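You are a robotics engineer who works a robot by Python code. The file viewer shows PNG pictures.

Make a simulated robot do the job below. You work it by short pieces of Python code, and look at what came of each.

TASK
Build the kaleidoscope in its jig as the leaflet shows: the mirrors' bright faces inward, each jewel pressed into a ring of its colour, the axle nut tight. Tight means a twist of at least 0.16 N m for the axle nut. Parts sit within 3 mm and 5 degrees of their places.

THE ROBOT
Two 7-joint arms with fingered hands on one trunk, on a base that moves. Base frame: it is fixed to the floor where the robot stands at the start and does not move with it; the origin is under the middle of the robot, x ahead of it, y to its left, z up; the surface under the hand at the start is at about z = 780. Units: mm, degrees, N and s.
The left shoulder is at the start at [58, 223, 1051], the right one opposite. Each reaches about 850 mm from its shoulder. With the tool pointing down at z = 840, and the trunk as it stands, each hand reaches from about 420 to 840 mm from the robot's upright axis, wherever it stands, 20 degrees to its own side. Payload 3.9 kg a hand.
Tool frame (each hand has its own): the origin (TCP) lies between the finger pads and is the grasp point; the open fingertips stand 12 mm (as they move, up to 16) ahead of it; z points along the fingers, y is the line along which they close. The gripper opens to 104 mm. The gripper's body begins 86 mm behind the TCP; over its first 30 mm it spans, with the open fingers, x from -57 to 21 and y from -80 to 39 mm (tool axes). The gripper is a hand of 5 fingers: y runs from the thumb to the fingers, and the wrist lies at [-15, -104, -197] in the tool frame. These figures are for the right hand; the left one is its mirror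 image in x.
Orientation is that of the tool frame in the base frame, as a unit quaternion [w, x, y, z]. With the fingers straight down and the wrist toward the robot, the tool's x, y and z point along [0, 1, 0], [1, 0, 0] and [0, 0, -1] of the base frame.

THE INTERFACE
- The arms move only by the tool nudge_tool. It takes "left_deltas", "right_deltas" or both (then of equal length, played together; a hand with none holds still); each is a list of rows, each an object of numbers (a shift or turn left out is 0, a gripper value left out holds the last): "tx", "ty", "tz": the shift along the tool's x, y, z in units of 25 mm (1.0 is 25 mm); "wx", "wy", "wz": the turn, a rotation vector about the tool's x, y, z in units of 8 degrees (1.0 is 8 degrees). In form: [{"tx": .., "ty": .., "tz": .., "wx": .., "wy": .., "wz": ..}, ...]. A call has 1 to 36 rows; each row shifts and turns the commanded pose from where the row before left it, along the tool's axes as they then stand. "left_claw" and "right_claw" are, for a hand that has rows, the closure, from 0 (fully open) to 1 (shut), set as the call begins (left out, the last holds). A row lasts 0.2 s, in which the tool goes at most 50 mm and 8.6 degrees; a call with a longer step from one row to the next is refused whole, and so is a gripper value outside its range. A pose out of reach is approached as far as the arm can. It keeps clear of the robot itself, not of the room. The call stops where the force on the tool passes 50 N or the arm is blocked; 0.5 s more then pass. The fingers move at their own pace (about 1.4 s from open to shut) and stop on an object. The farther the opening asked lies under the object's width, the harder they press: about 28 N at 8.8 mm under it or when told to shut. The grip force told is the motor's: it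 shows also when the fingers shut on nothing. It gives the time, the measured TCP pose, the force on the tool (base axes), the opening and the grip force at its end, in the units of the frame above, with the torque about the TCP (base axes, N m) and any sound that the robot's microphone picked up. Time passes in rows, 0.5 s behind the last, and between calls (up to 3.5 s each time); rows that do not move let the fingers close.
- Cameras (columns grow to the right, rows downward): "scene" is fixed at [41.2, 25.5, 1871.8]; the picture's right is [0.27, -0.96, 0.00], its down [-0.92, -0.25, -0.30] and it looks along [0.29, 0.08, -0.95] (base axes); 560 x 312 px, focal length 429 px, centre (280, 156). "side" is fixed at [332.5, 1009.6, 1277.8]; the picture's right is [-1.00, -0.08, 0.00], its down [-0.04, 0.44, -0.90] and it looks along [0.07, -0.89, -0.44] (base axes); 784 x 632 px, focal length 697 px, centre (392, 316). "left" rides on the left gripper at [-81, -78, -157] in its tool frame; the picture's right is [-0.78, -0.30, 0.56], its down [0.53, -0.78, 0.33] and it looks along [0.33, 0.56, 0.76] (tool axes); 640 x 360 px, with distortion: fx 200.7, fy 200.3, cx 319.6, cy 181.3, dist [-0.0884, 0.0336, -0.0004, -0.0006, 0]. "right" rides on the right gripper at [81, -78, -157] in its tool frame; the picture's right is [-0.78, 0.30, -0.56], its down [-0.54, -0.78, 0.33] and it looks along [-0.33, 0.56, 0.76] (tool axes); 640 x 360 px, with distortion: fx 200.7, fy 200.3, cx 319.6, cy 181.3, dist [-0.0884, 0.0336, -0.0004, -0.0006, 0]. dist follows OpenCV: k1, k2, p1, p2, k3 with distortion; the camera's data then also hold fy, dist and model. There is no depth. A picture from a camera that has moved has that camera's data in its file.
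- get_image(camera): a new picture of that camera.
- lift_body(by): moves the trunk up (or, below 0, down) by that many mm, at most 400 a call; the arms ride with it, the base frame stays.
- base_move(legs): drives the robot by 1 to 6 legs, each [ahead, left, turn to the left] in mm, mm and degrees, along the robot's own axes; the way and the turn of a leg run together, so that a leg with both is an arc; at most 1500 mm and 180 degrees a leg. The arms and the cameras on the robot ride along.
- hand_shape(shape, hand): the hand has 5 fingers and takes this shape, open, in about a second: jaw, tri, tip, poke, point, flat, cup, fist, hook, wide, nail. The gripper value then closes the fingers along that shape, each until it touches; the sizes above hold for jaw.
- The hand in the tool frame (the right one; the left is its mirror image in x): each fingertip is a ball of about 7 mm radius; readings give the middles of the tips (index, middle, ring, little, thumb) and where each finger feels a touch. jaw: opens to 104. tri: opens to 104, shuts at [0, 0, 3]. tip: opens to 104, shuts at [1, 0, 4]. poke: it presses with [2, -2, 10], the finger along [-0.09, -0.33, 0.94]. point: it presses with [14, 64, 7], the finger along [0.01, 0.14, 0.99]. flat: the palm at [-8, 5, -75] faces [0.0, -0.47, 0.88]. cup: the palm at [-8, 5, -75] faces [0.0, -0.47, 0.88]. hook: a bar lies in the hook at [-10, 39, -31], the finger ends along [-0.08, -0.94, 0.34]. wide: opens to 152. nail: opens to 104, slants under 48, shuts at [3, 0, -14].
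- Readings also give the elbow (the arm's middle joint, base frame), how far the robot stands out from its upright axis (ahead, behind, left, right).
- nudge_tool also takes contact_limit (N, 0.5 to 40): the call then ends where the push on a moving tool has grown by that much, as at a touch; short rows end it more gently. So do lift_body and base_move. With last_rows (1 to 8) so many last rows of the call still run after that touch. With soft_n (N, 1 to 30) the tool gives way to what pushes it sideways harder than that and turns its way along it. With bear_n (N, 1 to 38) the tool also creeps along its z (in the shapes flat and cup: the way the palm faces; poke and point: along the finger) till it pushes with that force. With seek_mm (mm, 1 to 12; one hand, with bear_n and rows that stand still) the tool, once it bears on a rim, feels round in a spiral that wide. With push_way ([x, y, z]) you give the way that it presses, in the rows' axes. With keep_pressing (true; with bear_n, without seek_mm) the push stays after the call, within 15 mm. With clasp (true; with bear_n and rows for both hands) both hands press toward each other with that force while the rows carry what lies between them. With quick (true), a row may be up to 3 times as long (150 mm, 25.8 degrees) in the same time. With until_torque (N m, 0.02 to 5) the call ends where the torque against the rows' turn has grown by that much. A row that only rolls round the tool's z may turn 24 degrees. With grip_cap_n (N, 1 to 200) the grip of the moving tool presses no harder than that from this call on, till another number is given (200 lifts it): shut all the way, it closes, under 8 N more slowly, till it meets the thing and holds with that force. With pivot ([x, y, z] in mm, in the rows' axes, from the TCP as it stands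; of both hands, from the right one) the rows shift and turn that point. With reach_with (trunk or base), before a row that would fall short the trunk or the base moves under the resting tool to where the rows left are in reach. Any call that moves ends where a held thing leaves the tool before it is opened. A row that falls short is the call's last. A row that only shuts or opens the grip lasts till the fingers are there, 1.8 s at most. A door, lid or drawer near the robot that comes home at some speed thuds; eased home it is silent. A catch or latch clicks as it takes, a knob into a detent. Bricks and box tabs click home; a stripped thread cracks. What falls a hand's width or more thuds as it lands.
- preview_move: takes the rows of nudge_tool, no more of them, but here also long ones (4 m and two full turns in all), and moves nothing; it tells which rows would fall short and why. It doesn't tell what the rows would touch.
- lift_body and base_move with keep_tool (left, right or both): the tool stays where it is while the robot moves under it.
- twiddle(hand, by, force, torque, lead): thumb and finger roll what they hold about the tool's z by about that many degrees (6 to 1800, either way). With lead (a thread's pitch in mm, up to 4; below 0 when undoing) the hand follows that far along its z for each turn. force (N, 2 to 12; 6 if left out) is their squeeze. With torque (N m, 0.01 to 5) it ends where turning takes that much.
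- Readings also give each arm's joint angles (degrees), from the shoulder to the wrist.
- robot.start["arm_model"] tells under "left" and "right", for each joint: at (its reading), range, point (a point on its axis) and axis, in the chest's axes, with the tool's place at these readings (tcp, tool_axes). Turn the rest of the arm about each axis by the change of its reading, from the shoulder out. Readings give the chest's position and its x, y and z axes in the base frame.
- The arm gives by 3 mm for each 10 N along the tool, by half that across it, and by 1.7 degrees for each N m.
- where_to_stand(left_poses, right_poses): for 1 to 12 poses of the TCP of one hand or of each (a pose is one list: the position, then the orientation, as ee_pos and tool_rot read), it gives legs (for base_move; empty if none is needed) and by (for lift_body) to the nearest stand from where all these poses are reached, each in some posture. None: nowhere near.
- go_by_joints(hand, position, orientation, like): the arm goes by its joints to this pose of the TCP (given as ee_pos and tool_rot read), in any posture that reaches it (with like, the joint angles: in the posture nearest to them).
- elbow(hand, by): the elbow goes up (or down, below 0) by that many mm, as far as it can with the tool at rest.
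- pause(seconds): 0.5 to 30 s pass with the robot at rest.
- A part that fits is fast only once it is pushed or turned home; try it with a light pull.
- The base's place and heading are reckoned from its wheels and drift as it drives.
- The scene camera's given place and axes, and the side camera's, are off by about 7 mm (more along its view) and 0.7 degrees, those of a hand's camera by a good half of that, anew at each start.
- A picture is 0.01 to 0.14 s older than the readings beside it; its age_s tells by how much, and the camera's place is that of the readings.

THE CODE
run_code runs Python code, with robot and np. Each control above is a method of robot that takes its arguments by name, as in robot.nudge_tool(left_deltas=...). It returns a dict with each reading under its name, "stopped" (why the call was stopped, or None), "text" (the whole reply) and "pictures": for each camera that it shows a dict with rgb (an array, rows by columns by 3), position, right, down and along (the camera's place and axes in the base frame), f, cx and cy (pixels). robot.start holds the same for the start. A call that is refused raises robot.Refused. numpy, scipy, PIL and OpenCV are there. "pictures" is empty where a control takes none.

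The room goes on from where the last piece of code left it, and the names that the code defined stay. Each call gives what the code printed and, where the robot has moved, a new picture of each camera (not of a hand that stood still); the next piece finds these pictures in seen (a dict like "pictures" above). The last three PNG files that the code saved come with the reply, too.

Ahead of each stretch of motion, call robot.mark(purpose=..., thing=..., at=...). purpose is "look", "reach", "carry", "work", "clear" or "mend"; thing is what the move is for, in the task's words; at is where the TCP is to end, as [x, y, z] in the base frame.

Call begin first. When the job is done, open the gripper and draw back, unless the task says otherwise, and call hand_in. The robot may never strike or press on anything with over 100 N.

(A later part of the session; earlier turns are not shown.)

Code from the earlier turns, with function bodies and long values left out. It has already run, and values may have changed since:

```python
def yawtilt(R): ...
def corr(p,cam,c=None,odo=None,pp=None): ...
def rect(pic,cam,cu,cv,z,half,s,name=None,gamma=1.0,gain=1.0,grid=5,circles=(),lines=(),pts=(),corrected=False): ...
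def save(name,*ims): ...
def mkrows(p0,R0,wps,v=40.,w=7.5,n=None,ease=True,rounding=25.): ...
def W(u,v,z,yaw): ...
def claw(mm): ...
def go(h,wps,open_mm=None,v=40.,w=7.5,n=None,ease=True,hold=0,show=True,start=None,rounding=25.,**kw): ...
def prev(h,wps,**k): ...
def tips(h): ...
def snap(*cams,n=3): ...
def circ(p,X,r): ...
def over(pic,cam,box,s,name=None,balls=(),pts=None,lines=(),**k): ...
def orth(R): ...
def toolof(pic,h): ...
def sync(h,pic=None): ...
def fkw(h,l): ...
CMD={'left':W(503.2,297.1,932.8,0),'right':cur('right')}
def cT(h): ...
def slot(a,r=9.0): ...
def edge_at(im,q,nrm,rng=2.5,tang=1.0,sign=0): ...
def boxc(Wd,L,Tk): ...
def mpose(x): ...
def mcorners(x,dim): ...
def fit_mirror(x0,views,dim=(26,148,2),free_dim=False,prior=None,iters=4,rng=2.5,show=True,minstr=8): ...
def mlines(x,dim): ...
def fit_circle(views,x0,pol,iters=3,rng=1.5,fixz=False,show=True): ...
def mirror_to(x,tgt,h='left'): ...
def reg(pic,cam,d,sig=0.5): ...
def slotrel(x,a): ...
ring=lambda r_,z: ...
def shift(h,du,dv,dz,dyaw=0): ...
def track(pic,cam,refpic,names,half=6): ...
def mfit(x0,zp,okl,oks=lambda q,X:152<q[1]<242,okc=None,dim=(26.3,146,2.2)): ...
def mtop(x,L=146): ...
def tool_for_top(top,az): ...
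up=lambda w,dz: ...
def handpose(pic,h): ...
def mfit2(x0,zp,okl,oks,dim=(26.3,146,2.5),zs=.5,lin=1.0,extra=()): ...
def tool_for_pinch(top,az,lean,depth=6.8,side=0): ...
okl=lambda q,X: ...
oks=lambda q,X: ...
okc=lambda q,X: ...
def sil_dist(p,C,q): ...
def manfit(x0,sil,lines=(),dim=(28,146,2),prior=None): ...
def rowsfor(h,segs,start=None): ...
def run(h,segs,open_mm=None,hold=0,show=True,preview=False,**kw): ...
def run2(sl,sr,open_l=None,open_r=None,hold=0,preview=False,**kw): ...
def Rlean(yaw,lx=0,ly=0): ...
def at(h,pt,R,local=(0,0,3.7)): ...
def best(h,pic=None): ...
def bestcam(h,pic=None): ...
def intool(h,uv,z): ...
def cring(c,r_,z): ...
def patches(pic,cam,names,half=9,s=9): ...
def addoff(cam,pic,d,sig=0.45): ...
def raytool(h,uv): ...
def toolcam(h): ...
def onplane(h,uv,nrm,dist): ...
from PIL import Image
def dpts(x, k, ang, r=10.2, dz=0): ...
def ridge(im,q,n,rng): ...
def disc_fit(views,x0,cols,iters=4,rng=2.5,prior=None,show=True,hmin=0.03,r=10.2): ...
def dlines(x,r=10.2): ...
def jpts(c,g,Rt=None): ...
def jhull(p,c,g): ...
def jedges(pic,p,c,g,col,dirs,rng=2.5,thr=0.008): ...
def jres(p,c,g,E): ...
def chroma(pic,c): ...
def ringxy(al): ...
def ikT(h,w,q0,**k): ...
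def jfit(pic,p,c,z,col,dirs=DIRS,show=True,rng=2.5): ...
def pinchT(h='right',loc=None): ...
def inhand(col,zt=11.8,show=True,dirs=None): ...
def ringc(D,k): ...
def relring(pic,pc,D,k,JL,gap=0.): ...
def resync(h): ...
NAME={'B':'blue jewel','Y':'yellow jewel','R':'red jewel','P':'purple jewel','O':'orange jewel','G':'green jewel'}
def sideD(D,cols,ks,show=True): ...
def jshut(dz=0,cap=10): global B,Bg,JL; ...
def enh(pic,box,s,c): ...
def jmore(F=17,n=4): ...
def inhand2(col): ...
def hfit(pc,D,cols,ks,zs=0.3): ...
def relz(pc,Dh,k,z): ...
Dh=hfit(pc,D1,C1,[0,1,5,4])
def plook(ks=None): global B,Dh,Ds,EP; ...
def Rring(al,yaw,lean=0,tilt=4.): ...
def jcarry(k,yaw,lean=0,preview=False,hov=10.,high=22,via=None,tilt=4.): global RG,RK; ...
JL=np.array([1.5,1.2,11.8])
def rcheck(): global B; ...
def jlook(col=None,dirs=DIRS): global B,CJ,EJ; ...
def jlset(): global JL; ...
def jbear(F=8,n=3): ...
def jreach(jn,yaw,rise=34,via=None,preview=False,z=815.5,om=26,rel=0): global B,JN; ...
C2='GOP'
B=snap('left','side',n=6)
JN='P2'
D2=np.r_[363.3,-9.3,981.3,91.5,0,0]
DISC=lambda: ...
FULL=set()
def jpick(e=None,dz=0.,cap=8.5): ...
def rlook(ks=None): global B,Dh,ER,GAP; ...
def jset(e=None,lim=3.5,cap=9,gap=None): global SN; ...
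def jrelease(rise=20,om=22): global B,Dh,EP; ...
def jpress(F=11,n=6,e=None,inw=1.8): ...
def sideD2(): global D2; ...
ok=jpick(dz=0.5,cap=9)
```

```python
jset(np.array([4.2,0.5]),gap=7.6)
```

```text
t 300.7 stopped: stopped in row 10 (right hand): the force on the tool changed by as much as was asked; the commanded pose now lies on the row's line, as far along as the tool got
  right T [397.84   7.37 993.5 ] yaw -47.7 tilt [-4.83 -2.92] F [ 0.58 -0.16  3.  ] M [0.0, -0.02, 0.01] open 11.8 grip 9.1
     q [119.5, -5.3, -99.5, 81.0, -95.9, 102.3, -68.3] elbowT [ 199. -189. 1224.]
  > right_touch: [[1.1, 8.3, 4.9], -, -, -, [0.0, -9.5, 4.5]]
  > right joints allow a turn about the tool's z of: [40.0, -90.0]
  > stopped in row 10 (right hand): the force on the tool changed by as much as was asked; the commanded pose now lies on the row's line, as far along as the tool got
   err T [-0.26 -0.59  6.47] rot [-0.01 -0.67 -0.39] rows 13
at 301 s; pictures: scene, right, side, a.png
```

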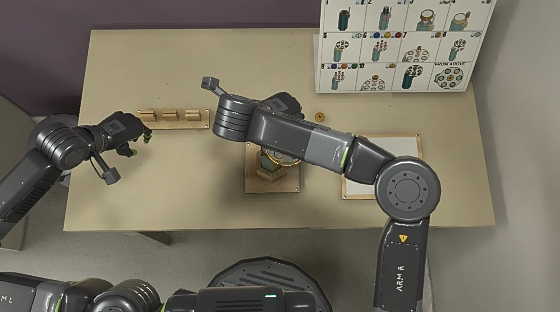

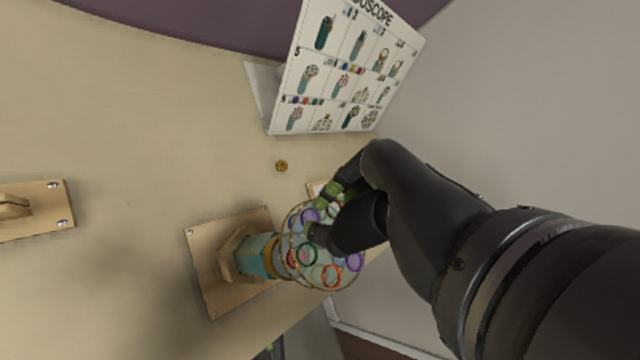

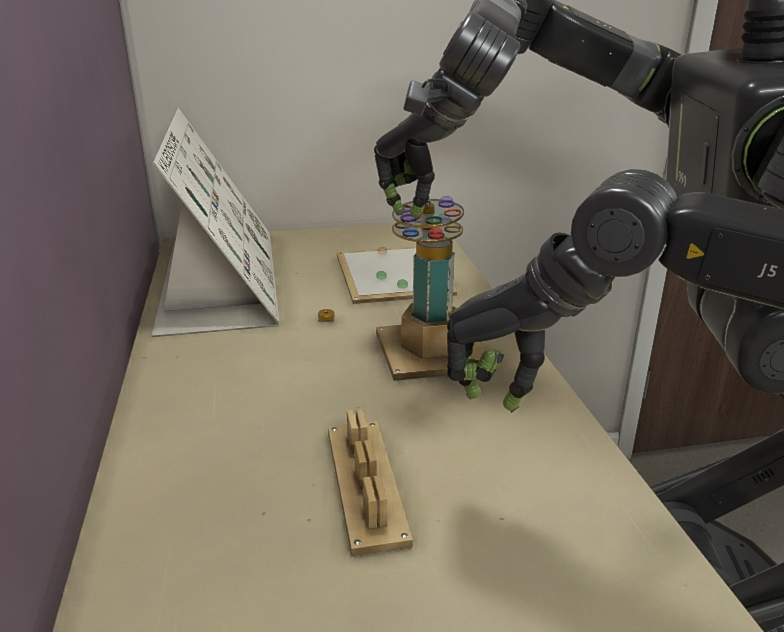

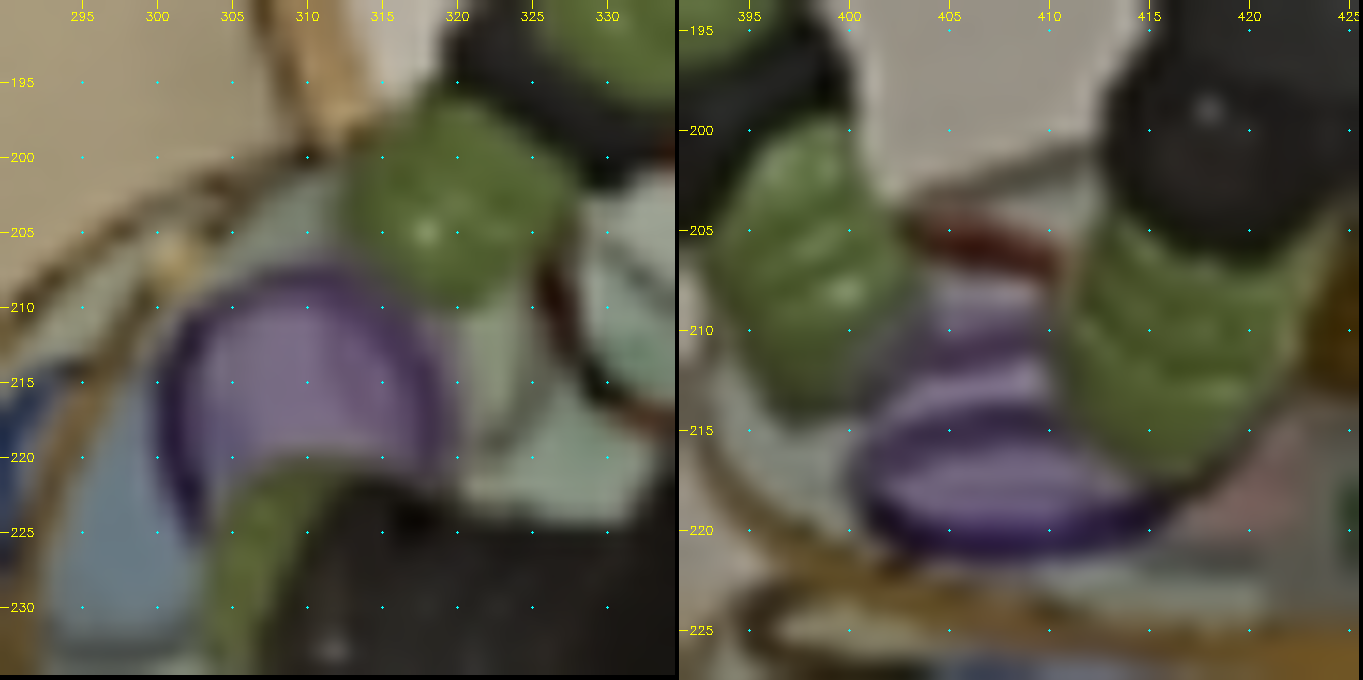

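```python
pc=corr(B['right'],'right'); Dx=disc_fit([(B['right'],pc,[0,1,2])],Dh,C2,r=10.5,prior=[3,3,1,9,4,4])
for gp in(0,1): print(relring(B['right'],pc,Dx,RK,JL,gp)[0])
e=(-1.6,-0.3)
robot.mark(purpose='mend',thing=NAME[JN[0]],at=list(CMD['right'][0]-[0,0,4]))
r=run('right',[([shift('right',0,0,2.5),shift('right',*e,2.5)],dict(n=2,ease=False)),([shift('right',*e,-8)],dict(n=8,ease=False))],contact_limit=4,open_mm=0,grip_cap_n=9)
SN='snap' in r['text']
if SN: FULL.add(RK)
rcheck()
```

```text
disc [365.32  -9.37 982.69  88.85  -2.88   4.21] [(0, 23), (1, 24), (2, 17)] rms 0.167299653319353
[-1.47 -0.32 -1.5 ]
[-1.58 -1.06 -2.5 ]
t 302.8 stopped: stopped in row 8 (right hand): the force on the tool changed by as much as was asked; the commanded pose now lies on the row's line, as far along as the tool got
  right T [396.66   6.45 990.6 ] yaw -47.7 tilt [-4.83 -2.92] F [-0.29  0.08  2.9 ] M [0.02, 0.01, 0.0] open 11.6 grip 9.3
     q [119.2, -4.9, -98.7, 81.7, -96.4, 103.0, -68.0] elbowT [ 201. -191. 1218.]
  > right_touch: [[1.3, 7.9, 4.7], -, -, -, [-0.1, -10.3, 5.3]]
  > right joints allow a turn about the tool's z of: [40.0, -90.0]
  > heard: snap
  > stopped in row 8 (right hand): the force on the tool changed by as much as was asked; the commanded pose now lies on the row's line, as far along as the tool got
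   err T [ 0.16 -1.21  5.1 ] rot [-0.01 -0.67 -0.39] rows 10
at 303 s; pictures: scene, side, a.png
```

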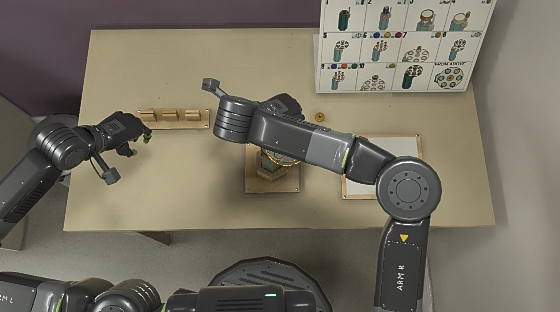

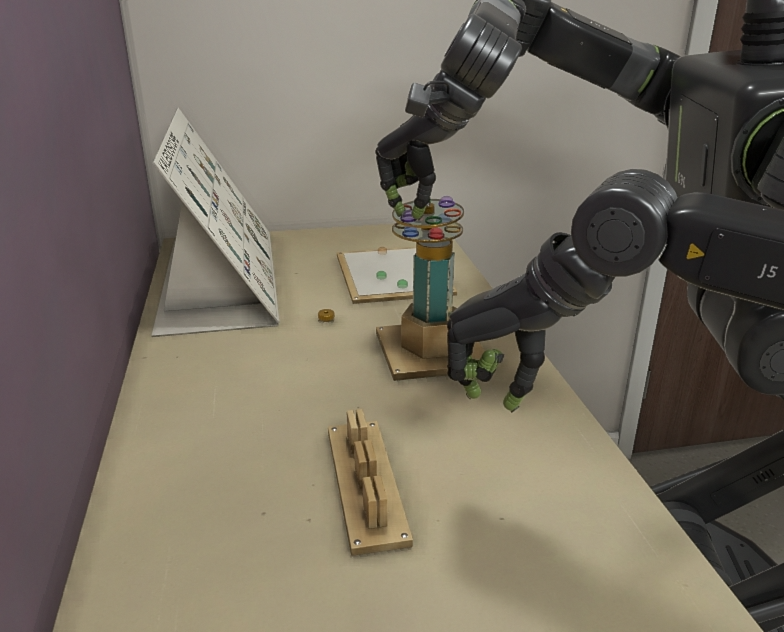

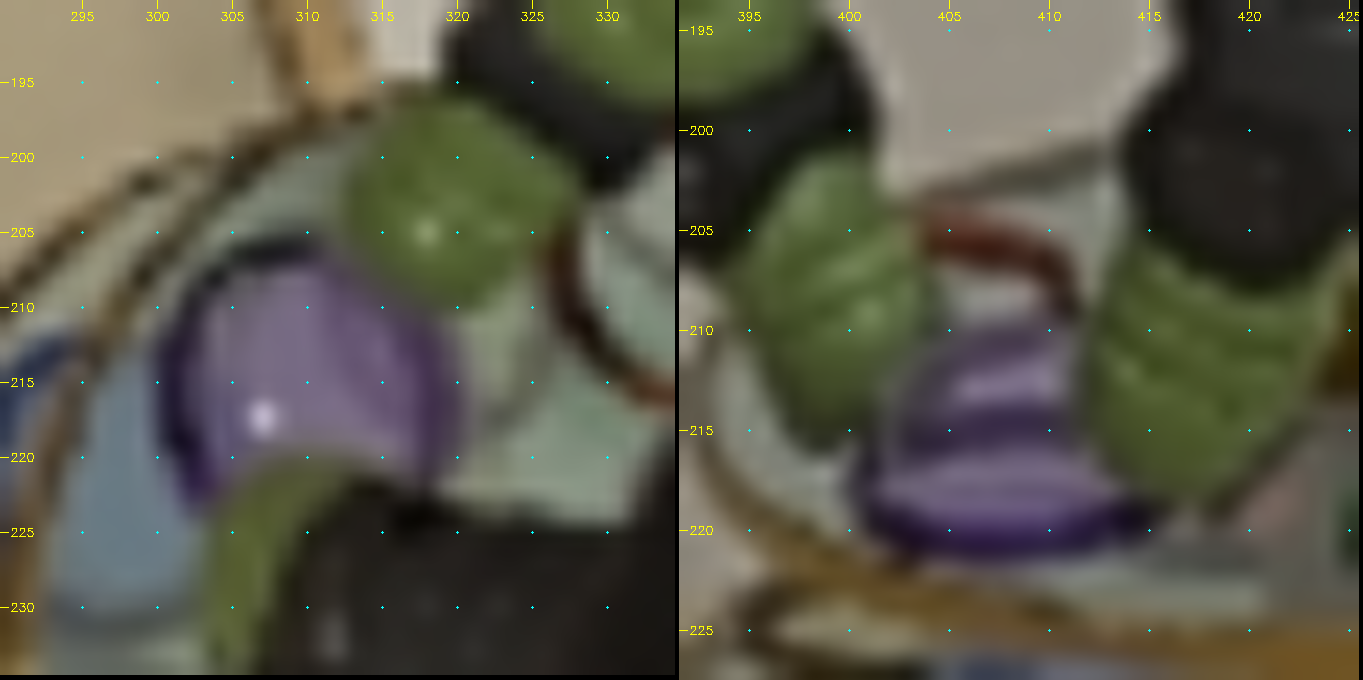

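```python
jreach('O1',6,rise=40,rel=3,preview=True)
jreach('O1',6,rise=40,rel=3); sideD2()
```

```text
[397.   8. 991.] -48; [397.   8. 992.] -48; [397.   8. 994.] -48; [ 397.    8. 1011.] -48; [ 396.   -6. 1030.] -45; [ 394.  -35. 1029.] -39; [ 392.  -65. 1028.] -32; [ 390.  -94. 1026.] -26; [ 387. -124. 1017.] -20; 18 every row is in reach
t 307.3 stopped: None
  right T [ 369.64 -349.52  821.7 ] yaw 6.4 tilt [-0.52 -0.45] F [-0.06 -0.6   0.4 ] M [-0.01, 0.03, -0.01] open 28.7 grip 0.1
     q [102.4, 61.0, -110.6, 100.4, -106.4, 40.1, -153.7] elbowT [  -4. -472. 1100.]
  > right joints allow a turn about the tool's z of: [340.0, 0.0]
   err T [ 0.97 -1.37  3.6 ] rot [ 0.57 -0.39 -0.4 ] rows 18
jewel [ 368.84 -347.72] 23 rms 0.40 bias 0.29
pinch [ 369.15 -349.1   816.86] corr [-0.31  1.38] chest [-93.9, 44.9, 1095.5]
disc [363.67  -9.36 981.32  88.2    0.33   0.05] [(0, 16), (1, 16), (2, 10), (3, 9), (4, 12), (5, 12)] rms 0.26428164807857163
at 307 s; pictures: scene, right, side, a.png
```

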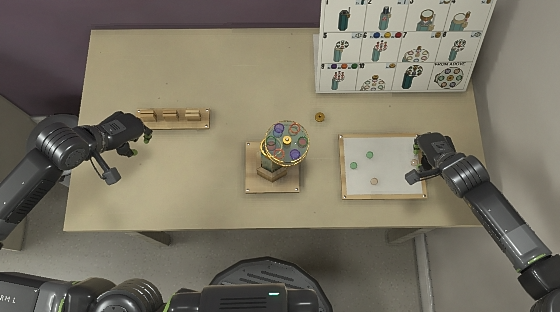

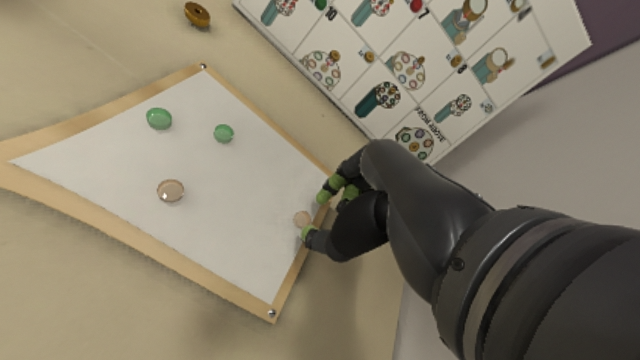

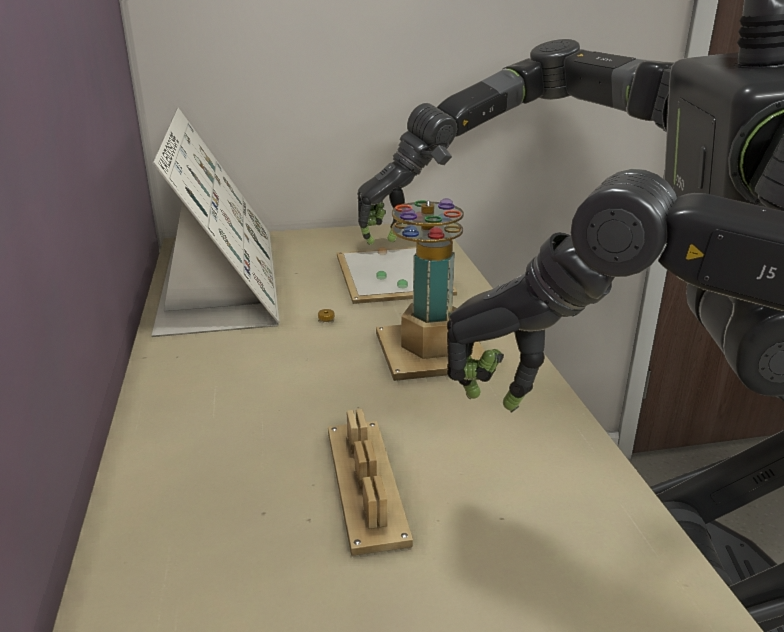

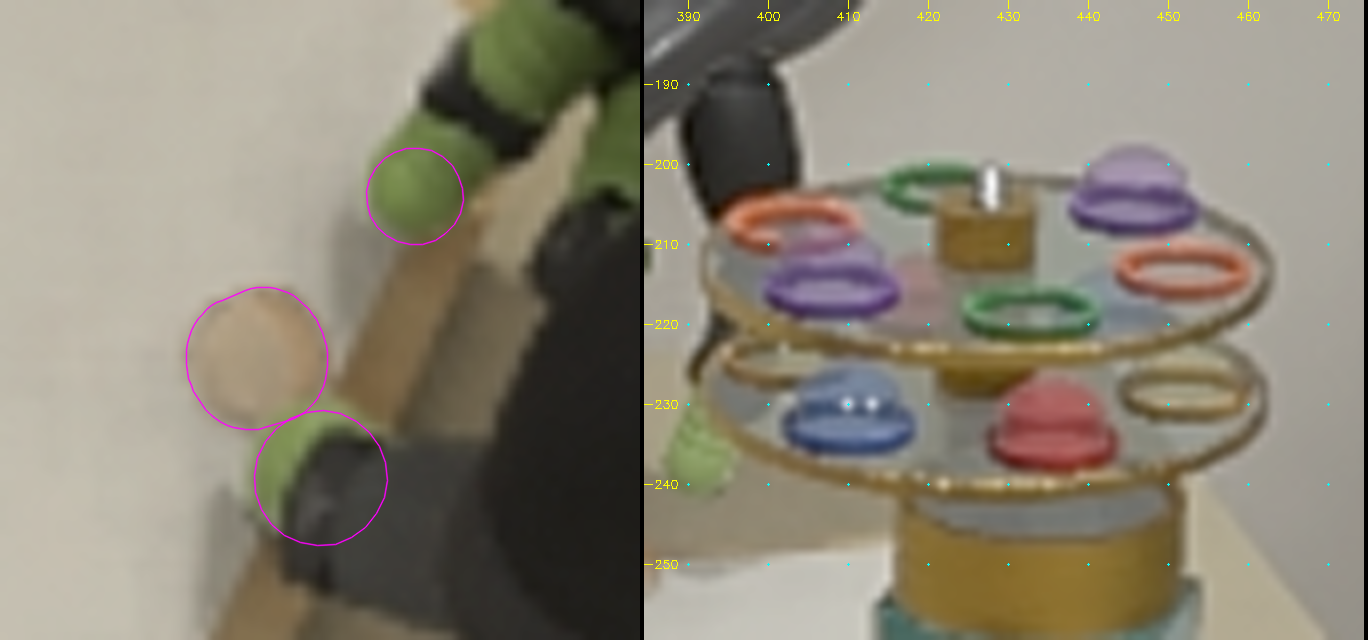

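```python
ok=jpick(e=EJ+[0.2,0.3],dz=0.5,cap=9); print(ok); jlset()
Image.open('a.png').save('b.png')
if ok:
    jcarry(4,43,high=20,hov=12,tilt=4.5,preview=True)
```

```text
t 309.7 stopped: stopped in row 9 (right hand): the force on the tool changed by as much as was asked; the commanded pose now lies on the row's line, as far along as the tool got
  right T [ 369.62 -348.47  802.5 ] yaw 6.3 tilt [-0.36 -0.46] F [ 0.79 -0.53  0.7 ] M [0.01, -0.02, -0.01] open 25.6 grip 0.0
     q [100.0, 60.5, -110.9, 99.9, -109.1, 38.1, -152.0] elbowT [  -1. -470. 1098.]
  > right_touch: [[2.8, 21.9, 12.9], -, -, -, -]
  > right joints allow a turn about the tool's z of: [340.0, -10.0]
  > stopped in row 9 (right hand): the force on the tool changed by as much as was asked; the commanded pose now lies on the row's line, as far along as the tool got
   err T [ 1.06 -2.01  7.56] rot [ 0.41 -0.42 -0.31] rows 10
t 311.4 stopped: None
  right T [ 369.57 -348.25  802.2 ] yaw 6.3 tilt [-0.45 -0.53] F [0.36 0.94 1.5 ] M [0.0, 0.0, 0.01] open 12.5 grip 9.2
     q [100.0, 60.5, -110.9, 99.8, -109.0, 38.2, -152.0] elbowT [  -1. -470. 1098.]
  > left_mean force: [-0.09, -0.1, -0.16]
  > right_mean force: [0.25, 0.29, 1.17]
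  > right_touch: [[0.0, 7.1, 4.4], -, -, -, [0.6, -11.8, 3.9]]
  > right joints allow a turn about the tool's z of: [340.0, -10.0]
   err T [ 1.02 -1.79 -0.8 ] rot [ 0.5  -0.48 -0.31] rows 3
[[0.6, 11.3, 3.9], [-8.2, -2.9, -55.1], [-25.5, -6.3, -63.8], [-35.9, -8.3, -67.0], [-0.1, -15.9, 2.8]]
jewel [ 368.6  -349.34] 14 rms 0.30 bias 0.15
JL [-1.01 -0.7  12.43]
True
jewel [ 369.2  -348.73] 10 rms 0.13 bias -0.02
jewel [ 368.54 -349.3 ] 14 rms 0.31 bias 0.16
[-0.47 -0.04 12.31] [-0.96 -0.75 12.32]
JL [-0.22 -0.76 12.32] touch mid [ 0.3  -2.35  4.15]
[ 382. -200.  969.] 25; [ 384. -175.  985.] 28; [ 386. -149. 1001.] 31; [ 388. -124. 1017.] 33; [ 390.  -98. 1027.] 36; [ 392.  -69. 1029.] 39; [ 394.  -39. 1026.] 42; [ 395.  -28. 1015.] 43; [ 395.  -28. 1005.] 43; 17 every row is in reach
at 311 s; pictures: scene, right, side, a.png, b.png
```

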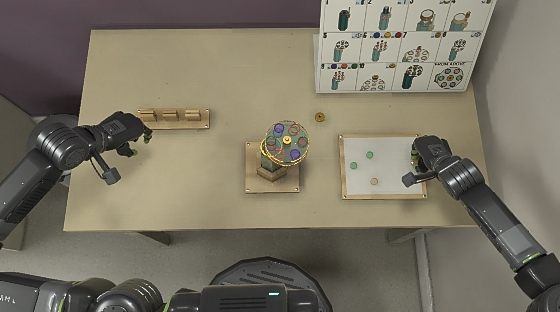

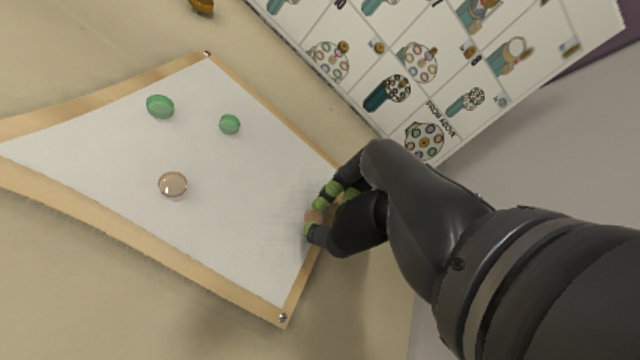

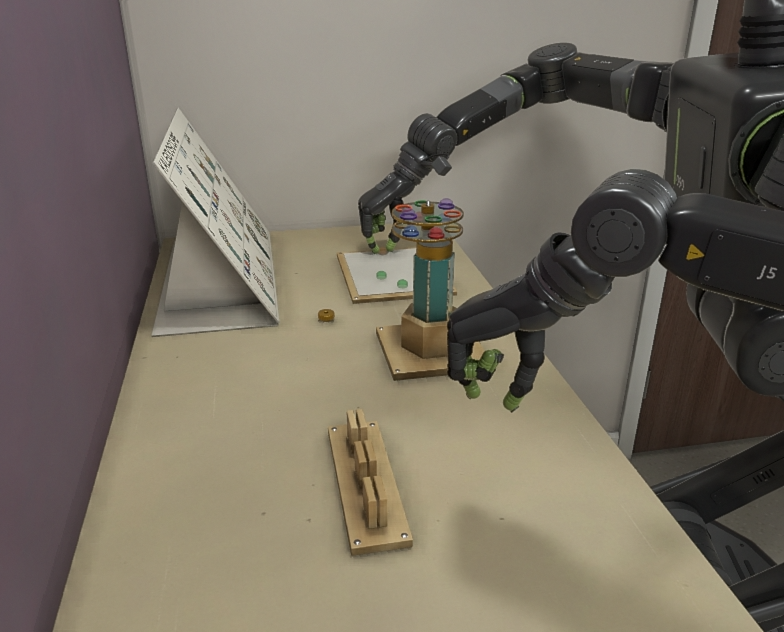

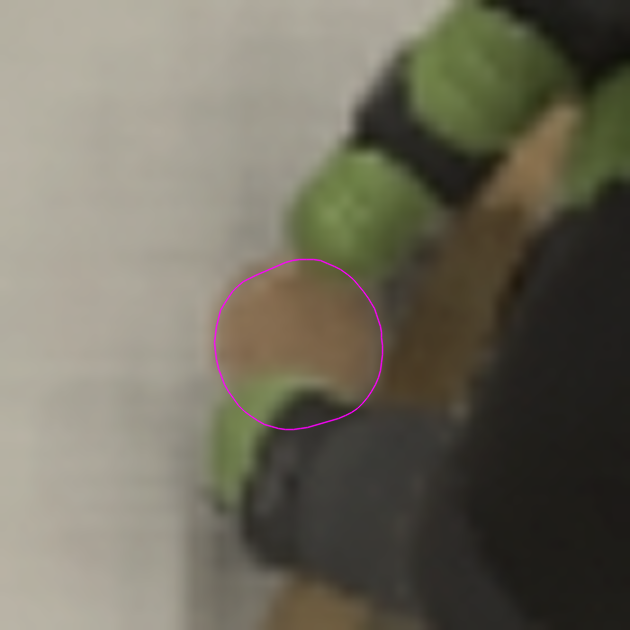

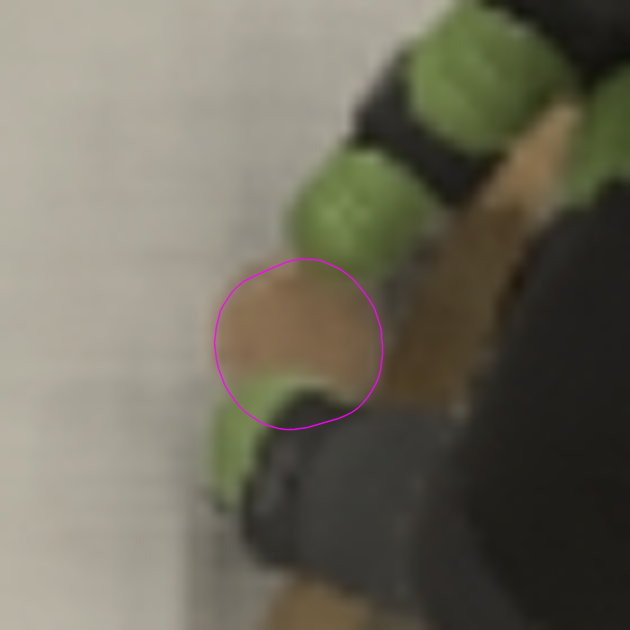

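```python
JL=np.array([0.1,-0.4,12.3]); jcarry(4,43,high=20,hov=12,tilt=4.5)
```

```text
t 315.8 stopped: None
  right T [ 395.11  -29.54 1000.4 ] yaw 43.1 tilt [-4.25  2.04] F [0.42 0.4  0.9 ] M [0.01, 0.0, 0.0] open 12.1 grip 9.3
     q [113.4, 25.0, -94.8, 94.1, -77.1, 56.0, -167.6] elbowT [ 147. -348. 1185.]
  > right_touch: [[-0.1, 7.1, 3.9], -, -, -, [1.0, -11.6, 4.4]]
  > right joints allow a turn about the tool's z of: [150.0, 0.0]
   err T [ 0.63 -1.34 -4.15] rot [ 0.48  0.07 -0.07] rows 17
[[0.6, 11.3, 3.9], [-8.8, -2.7, -60.0], [-25.3, -5.0, -65.0], [-36.8, -5.6, -70.4], [1.6, -15.4, 2.4]] [-96.1, 46.2, 1101.5]
disc [365.56  -7.64 981.3   88.37  -0.6   -0.14] [(0, 24), (1, 24), (3, 24), (5, 18)] rms 0.23747124128332092
ring-jewel [ 2.48  3.05 -7.87] free fit [ 1.75  3.   -6.53]
at 316 s; pictures: scene, right, side, a.png
```

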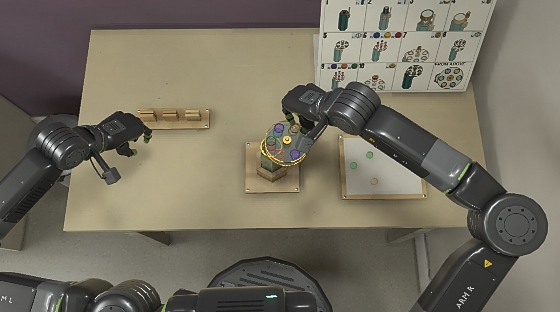

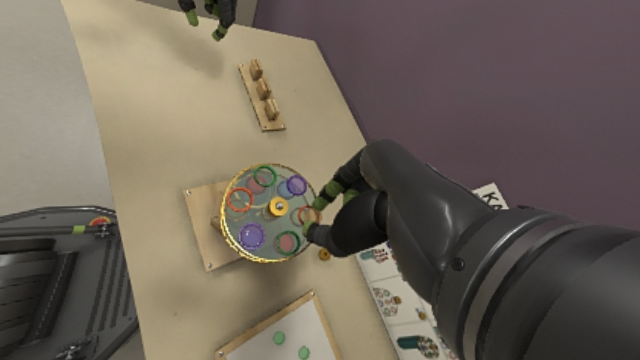

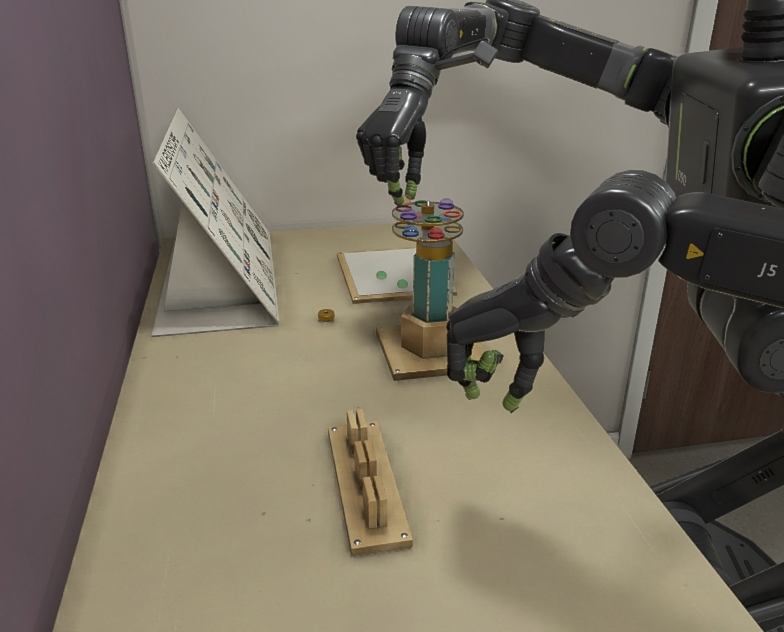

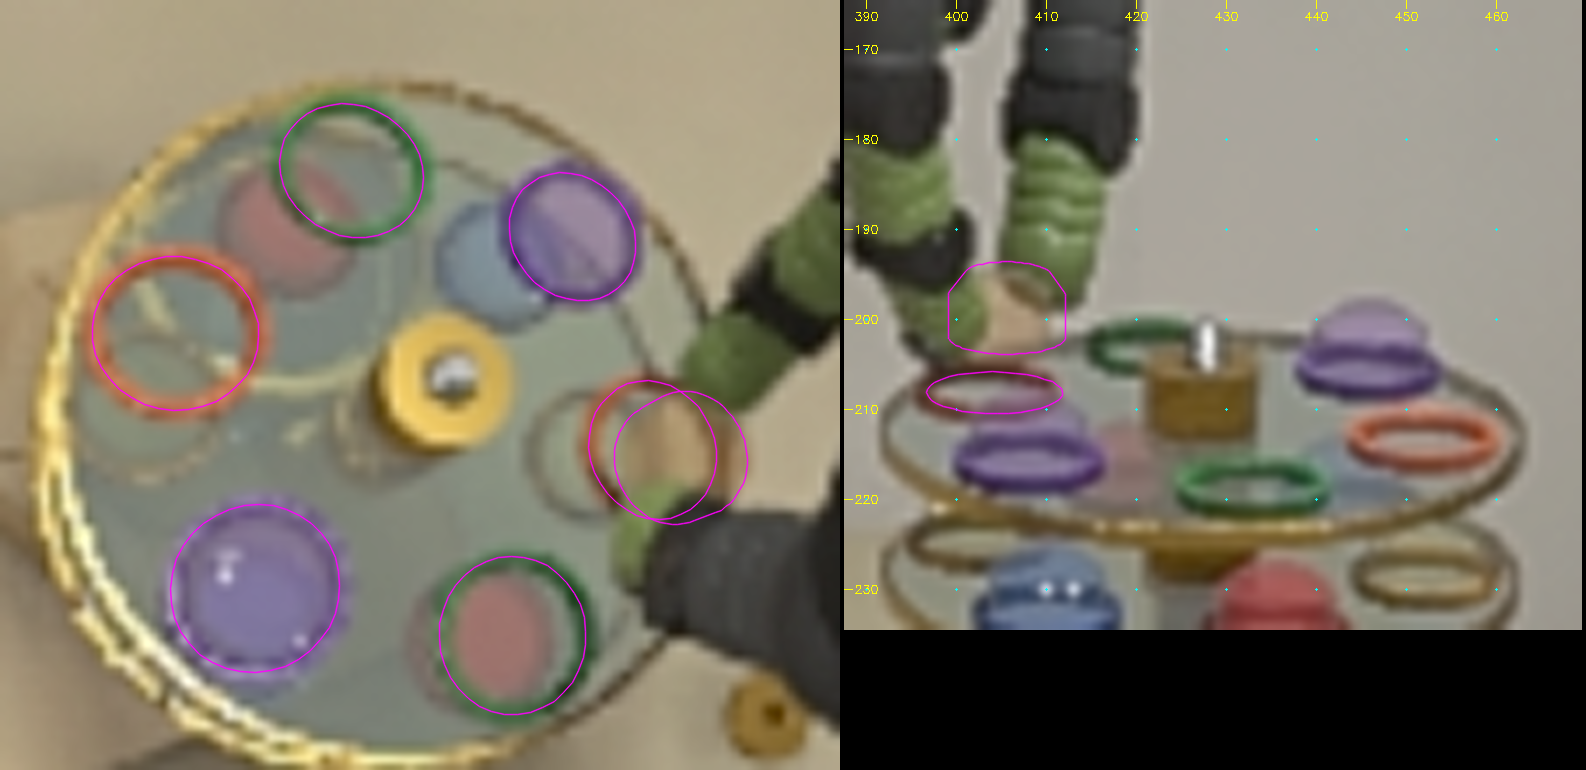

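```python
jset(np.array([1.5,3.0]),gap=6.5,lim=4)
```

```text
t 318.5 stopped: stopped in row 11 (right hand): the force on the tool changed by as much as was asked; the commanded pose now lies on the row's line, as far along as the tool got
  right T [397.19 -25.03 989.  ] yaw 43.3 tilt [-4.26  2.03] F [-0.14 -0.89 10.2 ] M [0.08, -0.02, -0.01] open 11.5 grip 8.9
     q [110.3, 24.4, -94.3, 93.9, -79.8, 55.2, -167.1] elbowT [ 150. -349. 1181.]
  > right_touch: [[0.5, 10.3, 7.5], -, -, -, [0.3, -9.8, 3.1]]
  > right joints allow a turn about the tool's z of: [150.0, 0.0]
  > heard: snap
  > stopped in row 11 (right hand): the force on the tool changed by as much as was asked; the commanded pose now lies on the row's line, as far along as the tool got
   err T [1.2  0.17 0.95] rot [ 0.49  0.07 -0.18] rows 13
at 319 s; pictures: scene, right, side, a.png
```

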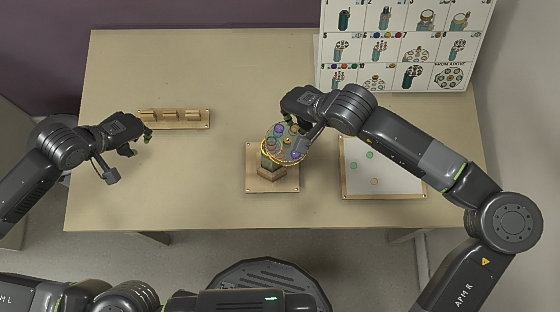

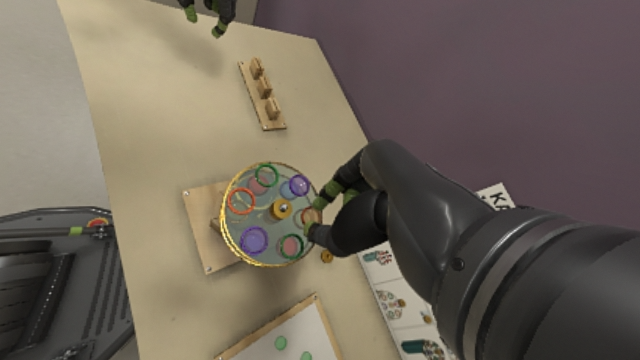

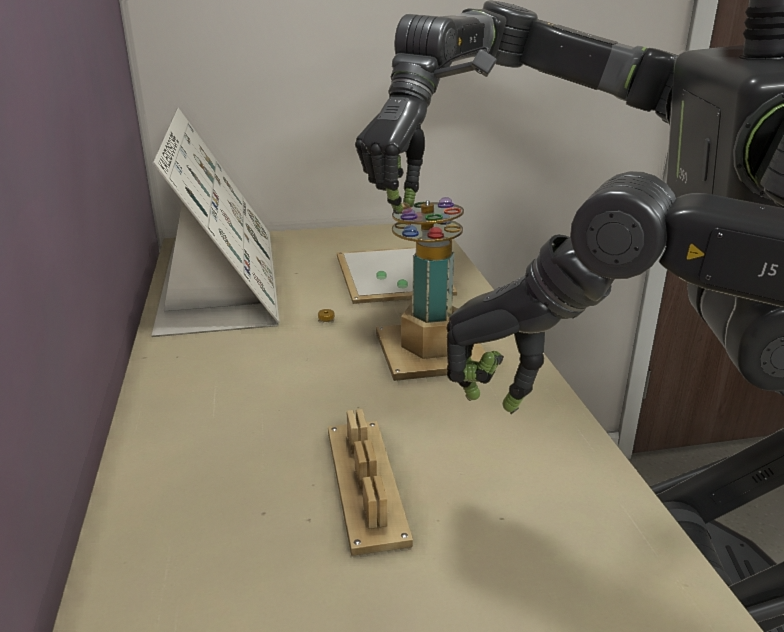

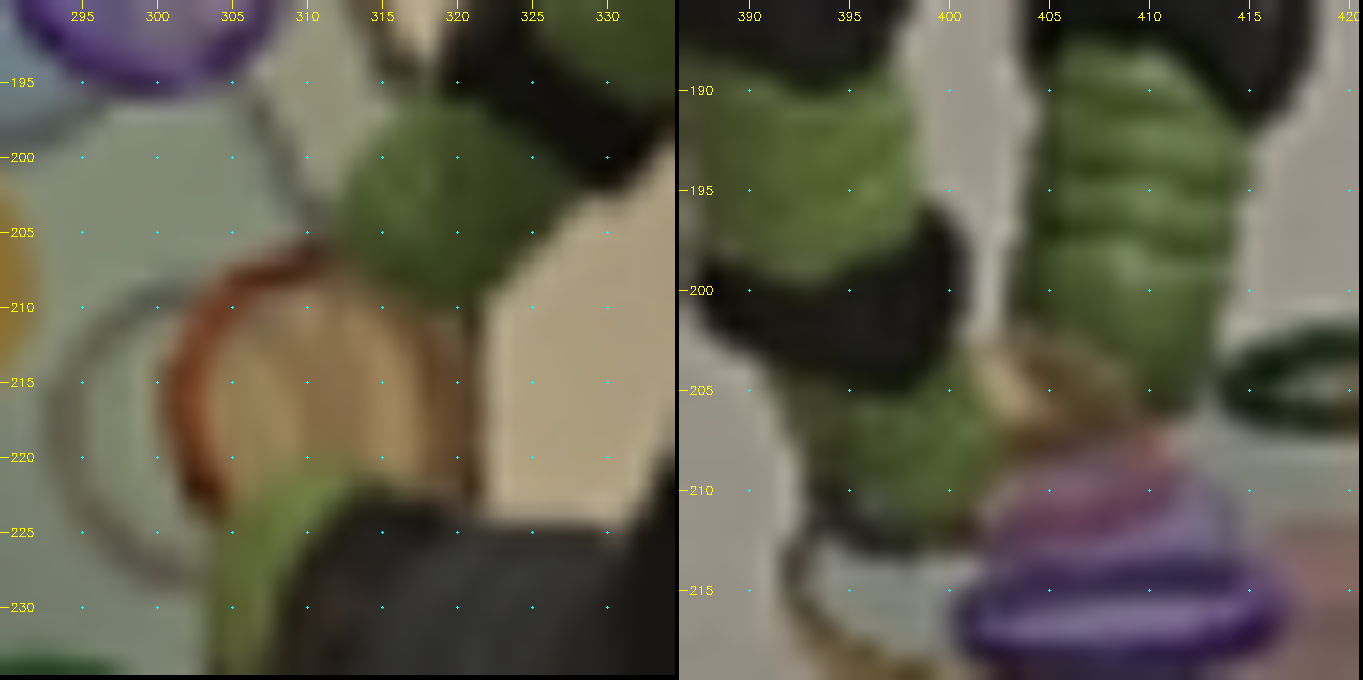

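```python
jreach('O2',14,rise=40,rel=5,preview=True)
jreach('O2',14,rise=40,rel=5); sideD2()
```

```text
[396. -25. 989.] 43; [396. -25. 992.] 43; [396. -25. 994.] 43; [ 396.  -25. 1012.] 43; [ 391.  -44. 1028.] 40; [ 382.  -79. 1026.] 34; [ 373. -111. 1017.] 29; [ 364. -136.  997.] 26; [ 354. -158.  969.] 23; 14 every row is in reach
t 322.9 stopped: None
  right T [ 320.07 -241.71  821.2 ] yaw 14.1 tilt [-0.57 -0.56] F [-0.64  0.7   0.6 ] M [0.04, 0.03, 0.03] open 25.3 grip 0.0
     q [100.1, 58.8, -111.5, 117.9, -122.5, 43.9, -136.1] elbowT [   1. -469. 1111.]
  > right joints allow a turn about the tool's z of: [330.0, -10.0]
   err T [ 1.06 -3.28  3.1 ] rot [ 0.69 -0.4  -0.13] rows 14
jewel [ 319.96 -236.92] 24 rms 0.34 bias 0.32
pinch [ 319.04 -240.3   817.19] corr [0.92 3.38] chest [-98.8, 45.3, 1107.1]
disc [363.6   -9.36 981.39  88.11   0.16   0.27] [(0, 14), (1, 17), (2, 7), (3, 8), (4, 14), (5, 11)] rms 0.2964013647968727
at 323 s; pictures: scene, right, side, a.png
```

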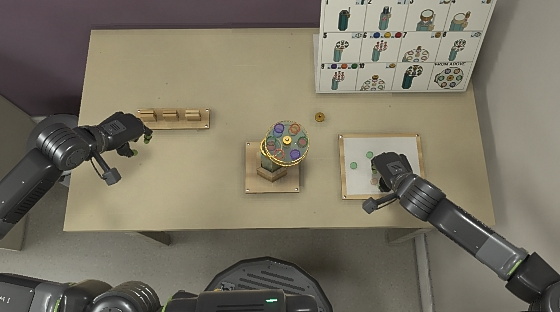

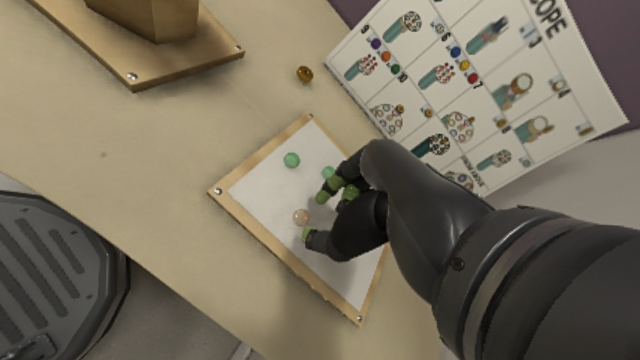

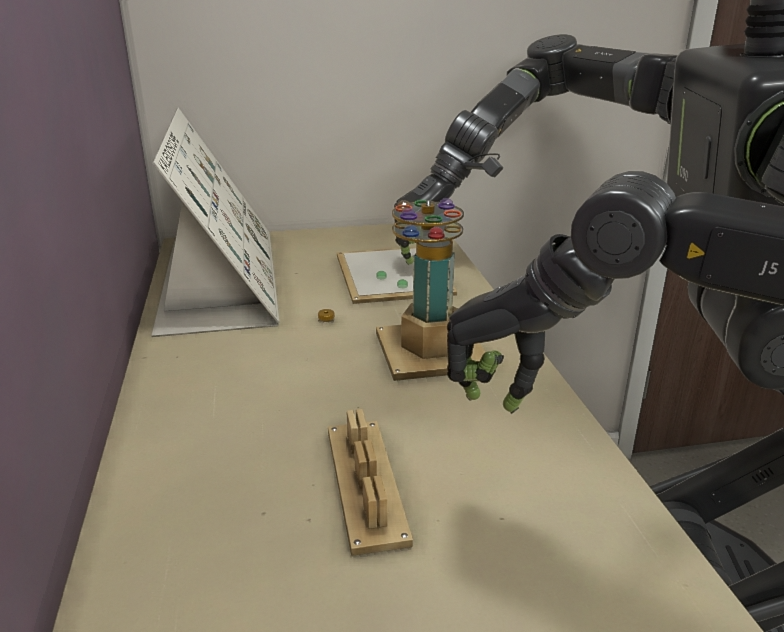

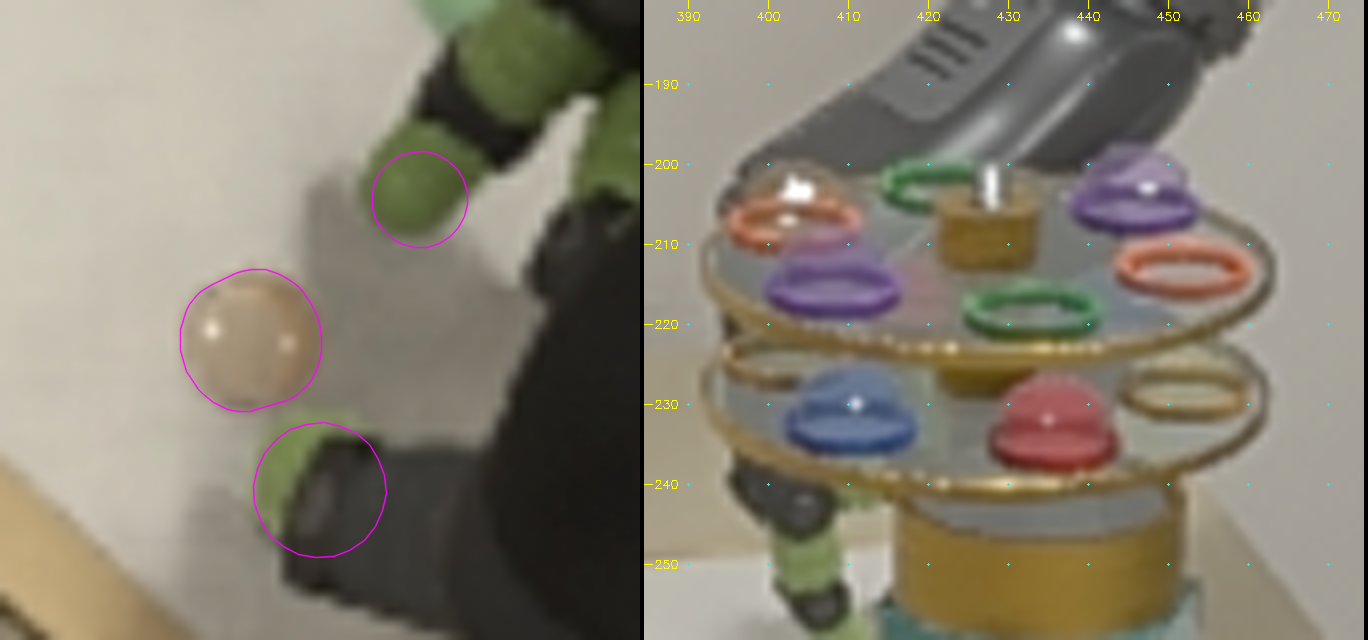

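```python
ok=jpick(dz=0.6,cap=9); print(ok); jlset()
Image.open('a.png').save('b.png')
if ok:
    jcarry(1,48,high=24,hov=13,tilt=4.5,preview=True)
    jcarry(1,48,high=24,hov=13,tilt=4.5)
```

```text
t 325.1 stopped: stopped in row 8 (right hand): the force on the tool changed by as much as was asked; the commanded pose now lies on the row's line, as far along as the tool got
  right T [ 321.57 -238.91  803.1 ] yaw 14.1 tilt [-0.57 -0.56] F [-0.06  0.54  0.3 ] M [-0.03, 0.0, -0.01] open 25.3 grip 0.1
     q [97.1, 57.7, -111.5, 116.9, -126.1, 42.7, -133.9] elbowT [  11. -464. 1102.]
  > right joints allow a turn about the tool's z of: [330.0, -20.0]
  > stopped in row 8 (right hand): the force on the tool changed by as much as was asked; the commanded pose now lies on the row's line, as far along as the tool got
   err T [ 1.64 -3.86  8.49] rot [ 0.69 -0.4  -0.13] rows 10
t 327.5 stopped: None
  right T [ 320.81 -237.15  802.3 ] yaw 14.1 tilt [-0.58 -0.72] F [ 0.59 -0.48  2.  ] M [0.01, 0.01, 0.0] open 14.0 grip 9.0
     q [97.2, 57.8, -111.6, 116.9, -126.1, 42.7, -134.0] elbowT [   8. -461. 1101.]
  > left_mean force: [-0.07, 0.0, 0.11]
  > right_mean force: [-0.31, -0.14, 1.27]
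  > right_touch: [[1.6, 6.0, 3.6], -, -, -, [0.4, -11.0, 6.3]]
  > right joints allow a turn about the tool's z of: [330.0, -20.0]
   err T [ 0.89 -2.09 -1.52] rot [ 0.73 -0.56 -0.13] rows 3
[[0.8, 11.2, 4.1], [-9.2, -3.6, -57.2], [-24.9, -5.1, -64.9], [-36.6, -6.1, -70.2], [0.3, -15.5, 2.7]]
jewel [ 319.32 -237.08] 17 rms 0.33 bias 0.24
JL [ 0.37 -0.73 12.92]
True
jewel [ 319.63 -236.31] 13 rms 0.31 bias 0.06
jewel [ 319.02 -236.94] 16 rms 0.34 bias 0.22
[ 1.04 -0.25 12.3 ] [ 0.57 -1.   12.32]
JL [ 1.07 -0.98 12.32] touch mid [ 1.   -2.5   4.95]
[ 328. -149.  979.] 33; [ 329. -130. 1002.] 36; [ 330. -109. 1021.] 39; [ 332.  -85. 1032.] 42; [ 332.  -57. 1035.] 44; [ 333.  -28. 1032.] 46; [ 333.    1. 1030.] 48; [ 334.    9. 1016.] 48; [ 334.    9. 1006.] 48; 16 every row is in reach
t 328.6 stopped: stopped in row 4 (right hand): the held thing left the tool; the commanded pose is now the measured one
  right T [ 321.18 -236.21  826.9 ] yaw 14.7 tilt [-0.57 -0.73] F [ 0.14 -0.25 -0.7 ] M [0.0, 0.01, -0.01] open 0.0 grip 0.0
     q [99.6, 58.5, -109.9, 118.2, -121.7, 45.0, -136.7] elbowT [   6. -465. 1110.]
  > right joints allow a turn about the tool's z of: [330.0, -10.0]
  > stopped in row 4 (right hand): the held thing left the tool; the commanded pose is now the measured one
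   err T [ -12.45 -245.07 -178.78] rot [ 2.99  3.72 33.24] rows 16
[[1.6, 5.5, 3.5], [-8.9, -4.6, -47.0], [-24.6, -7.0, -56.2], [-36.1, -7.9, -61.5], [-0.4, -9.0, 3.2]] [-98.4, 44.9, 1107.1]
disc [357.6  -15.3  981.3   88.91   0.     0.  ] [] rms 0.0
ring-jewel [-124.29   -2.18  166.74] free fit [  9.41 240.29 167.27]
Traceback (most recent call last):
  File "code167", line 5, in <module>
    jcarry(1,48,high=24,hov=13,tilt=4.5)
    ~~~~~~^^^^^^^^^^^^^^^^^^^^^^^^^^^^^^
  File "code128", line 16, in jcarry
    rlook()
    ~~~~~^^
  File "code153", line 9, in rlook
    a=gcrop(B['right'],q[0]-60,q[1]-55,q[0]+60,q[1]+55,7,None,lines=[proj(pc,l) for l in dlines(Dh,10.6)]+[jhull(pc,Jh,JG)],gamma=0.8,step=0)
  File "code4", line 7, in gcrop
    c=np.ascontiguousarray(cv2.resize(c,None,fx=s,fy=s,interpolation=cv2.INTER_CUBIC))
                           ~~~~~~~~~~^^^^^^^^^^^^^^^^^^^^^^^^^^^^^^^^^^^^^^^^^^^^^^^^
cv2.error: OpenCV(4.12.0) /io/opencv/modules/imgproc/src/resize.cpp:4208: error: (-215:Assertion failed) !ssize.empty() in function 'resize'
at 329 s; pictures: scene, right, side, a.png, b.png
```

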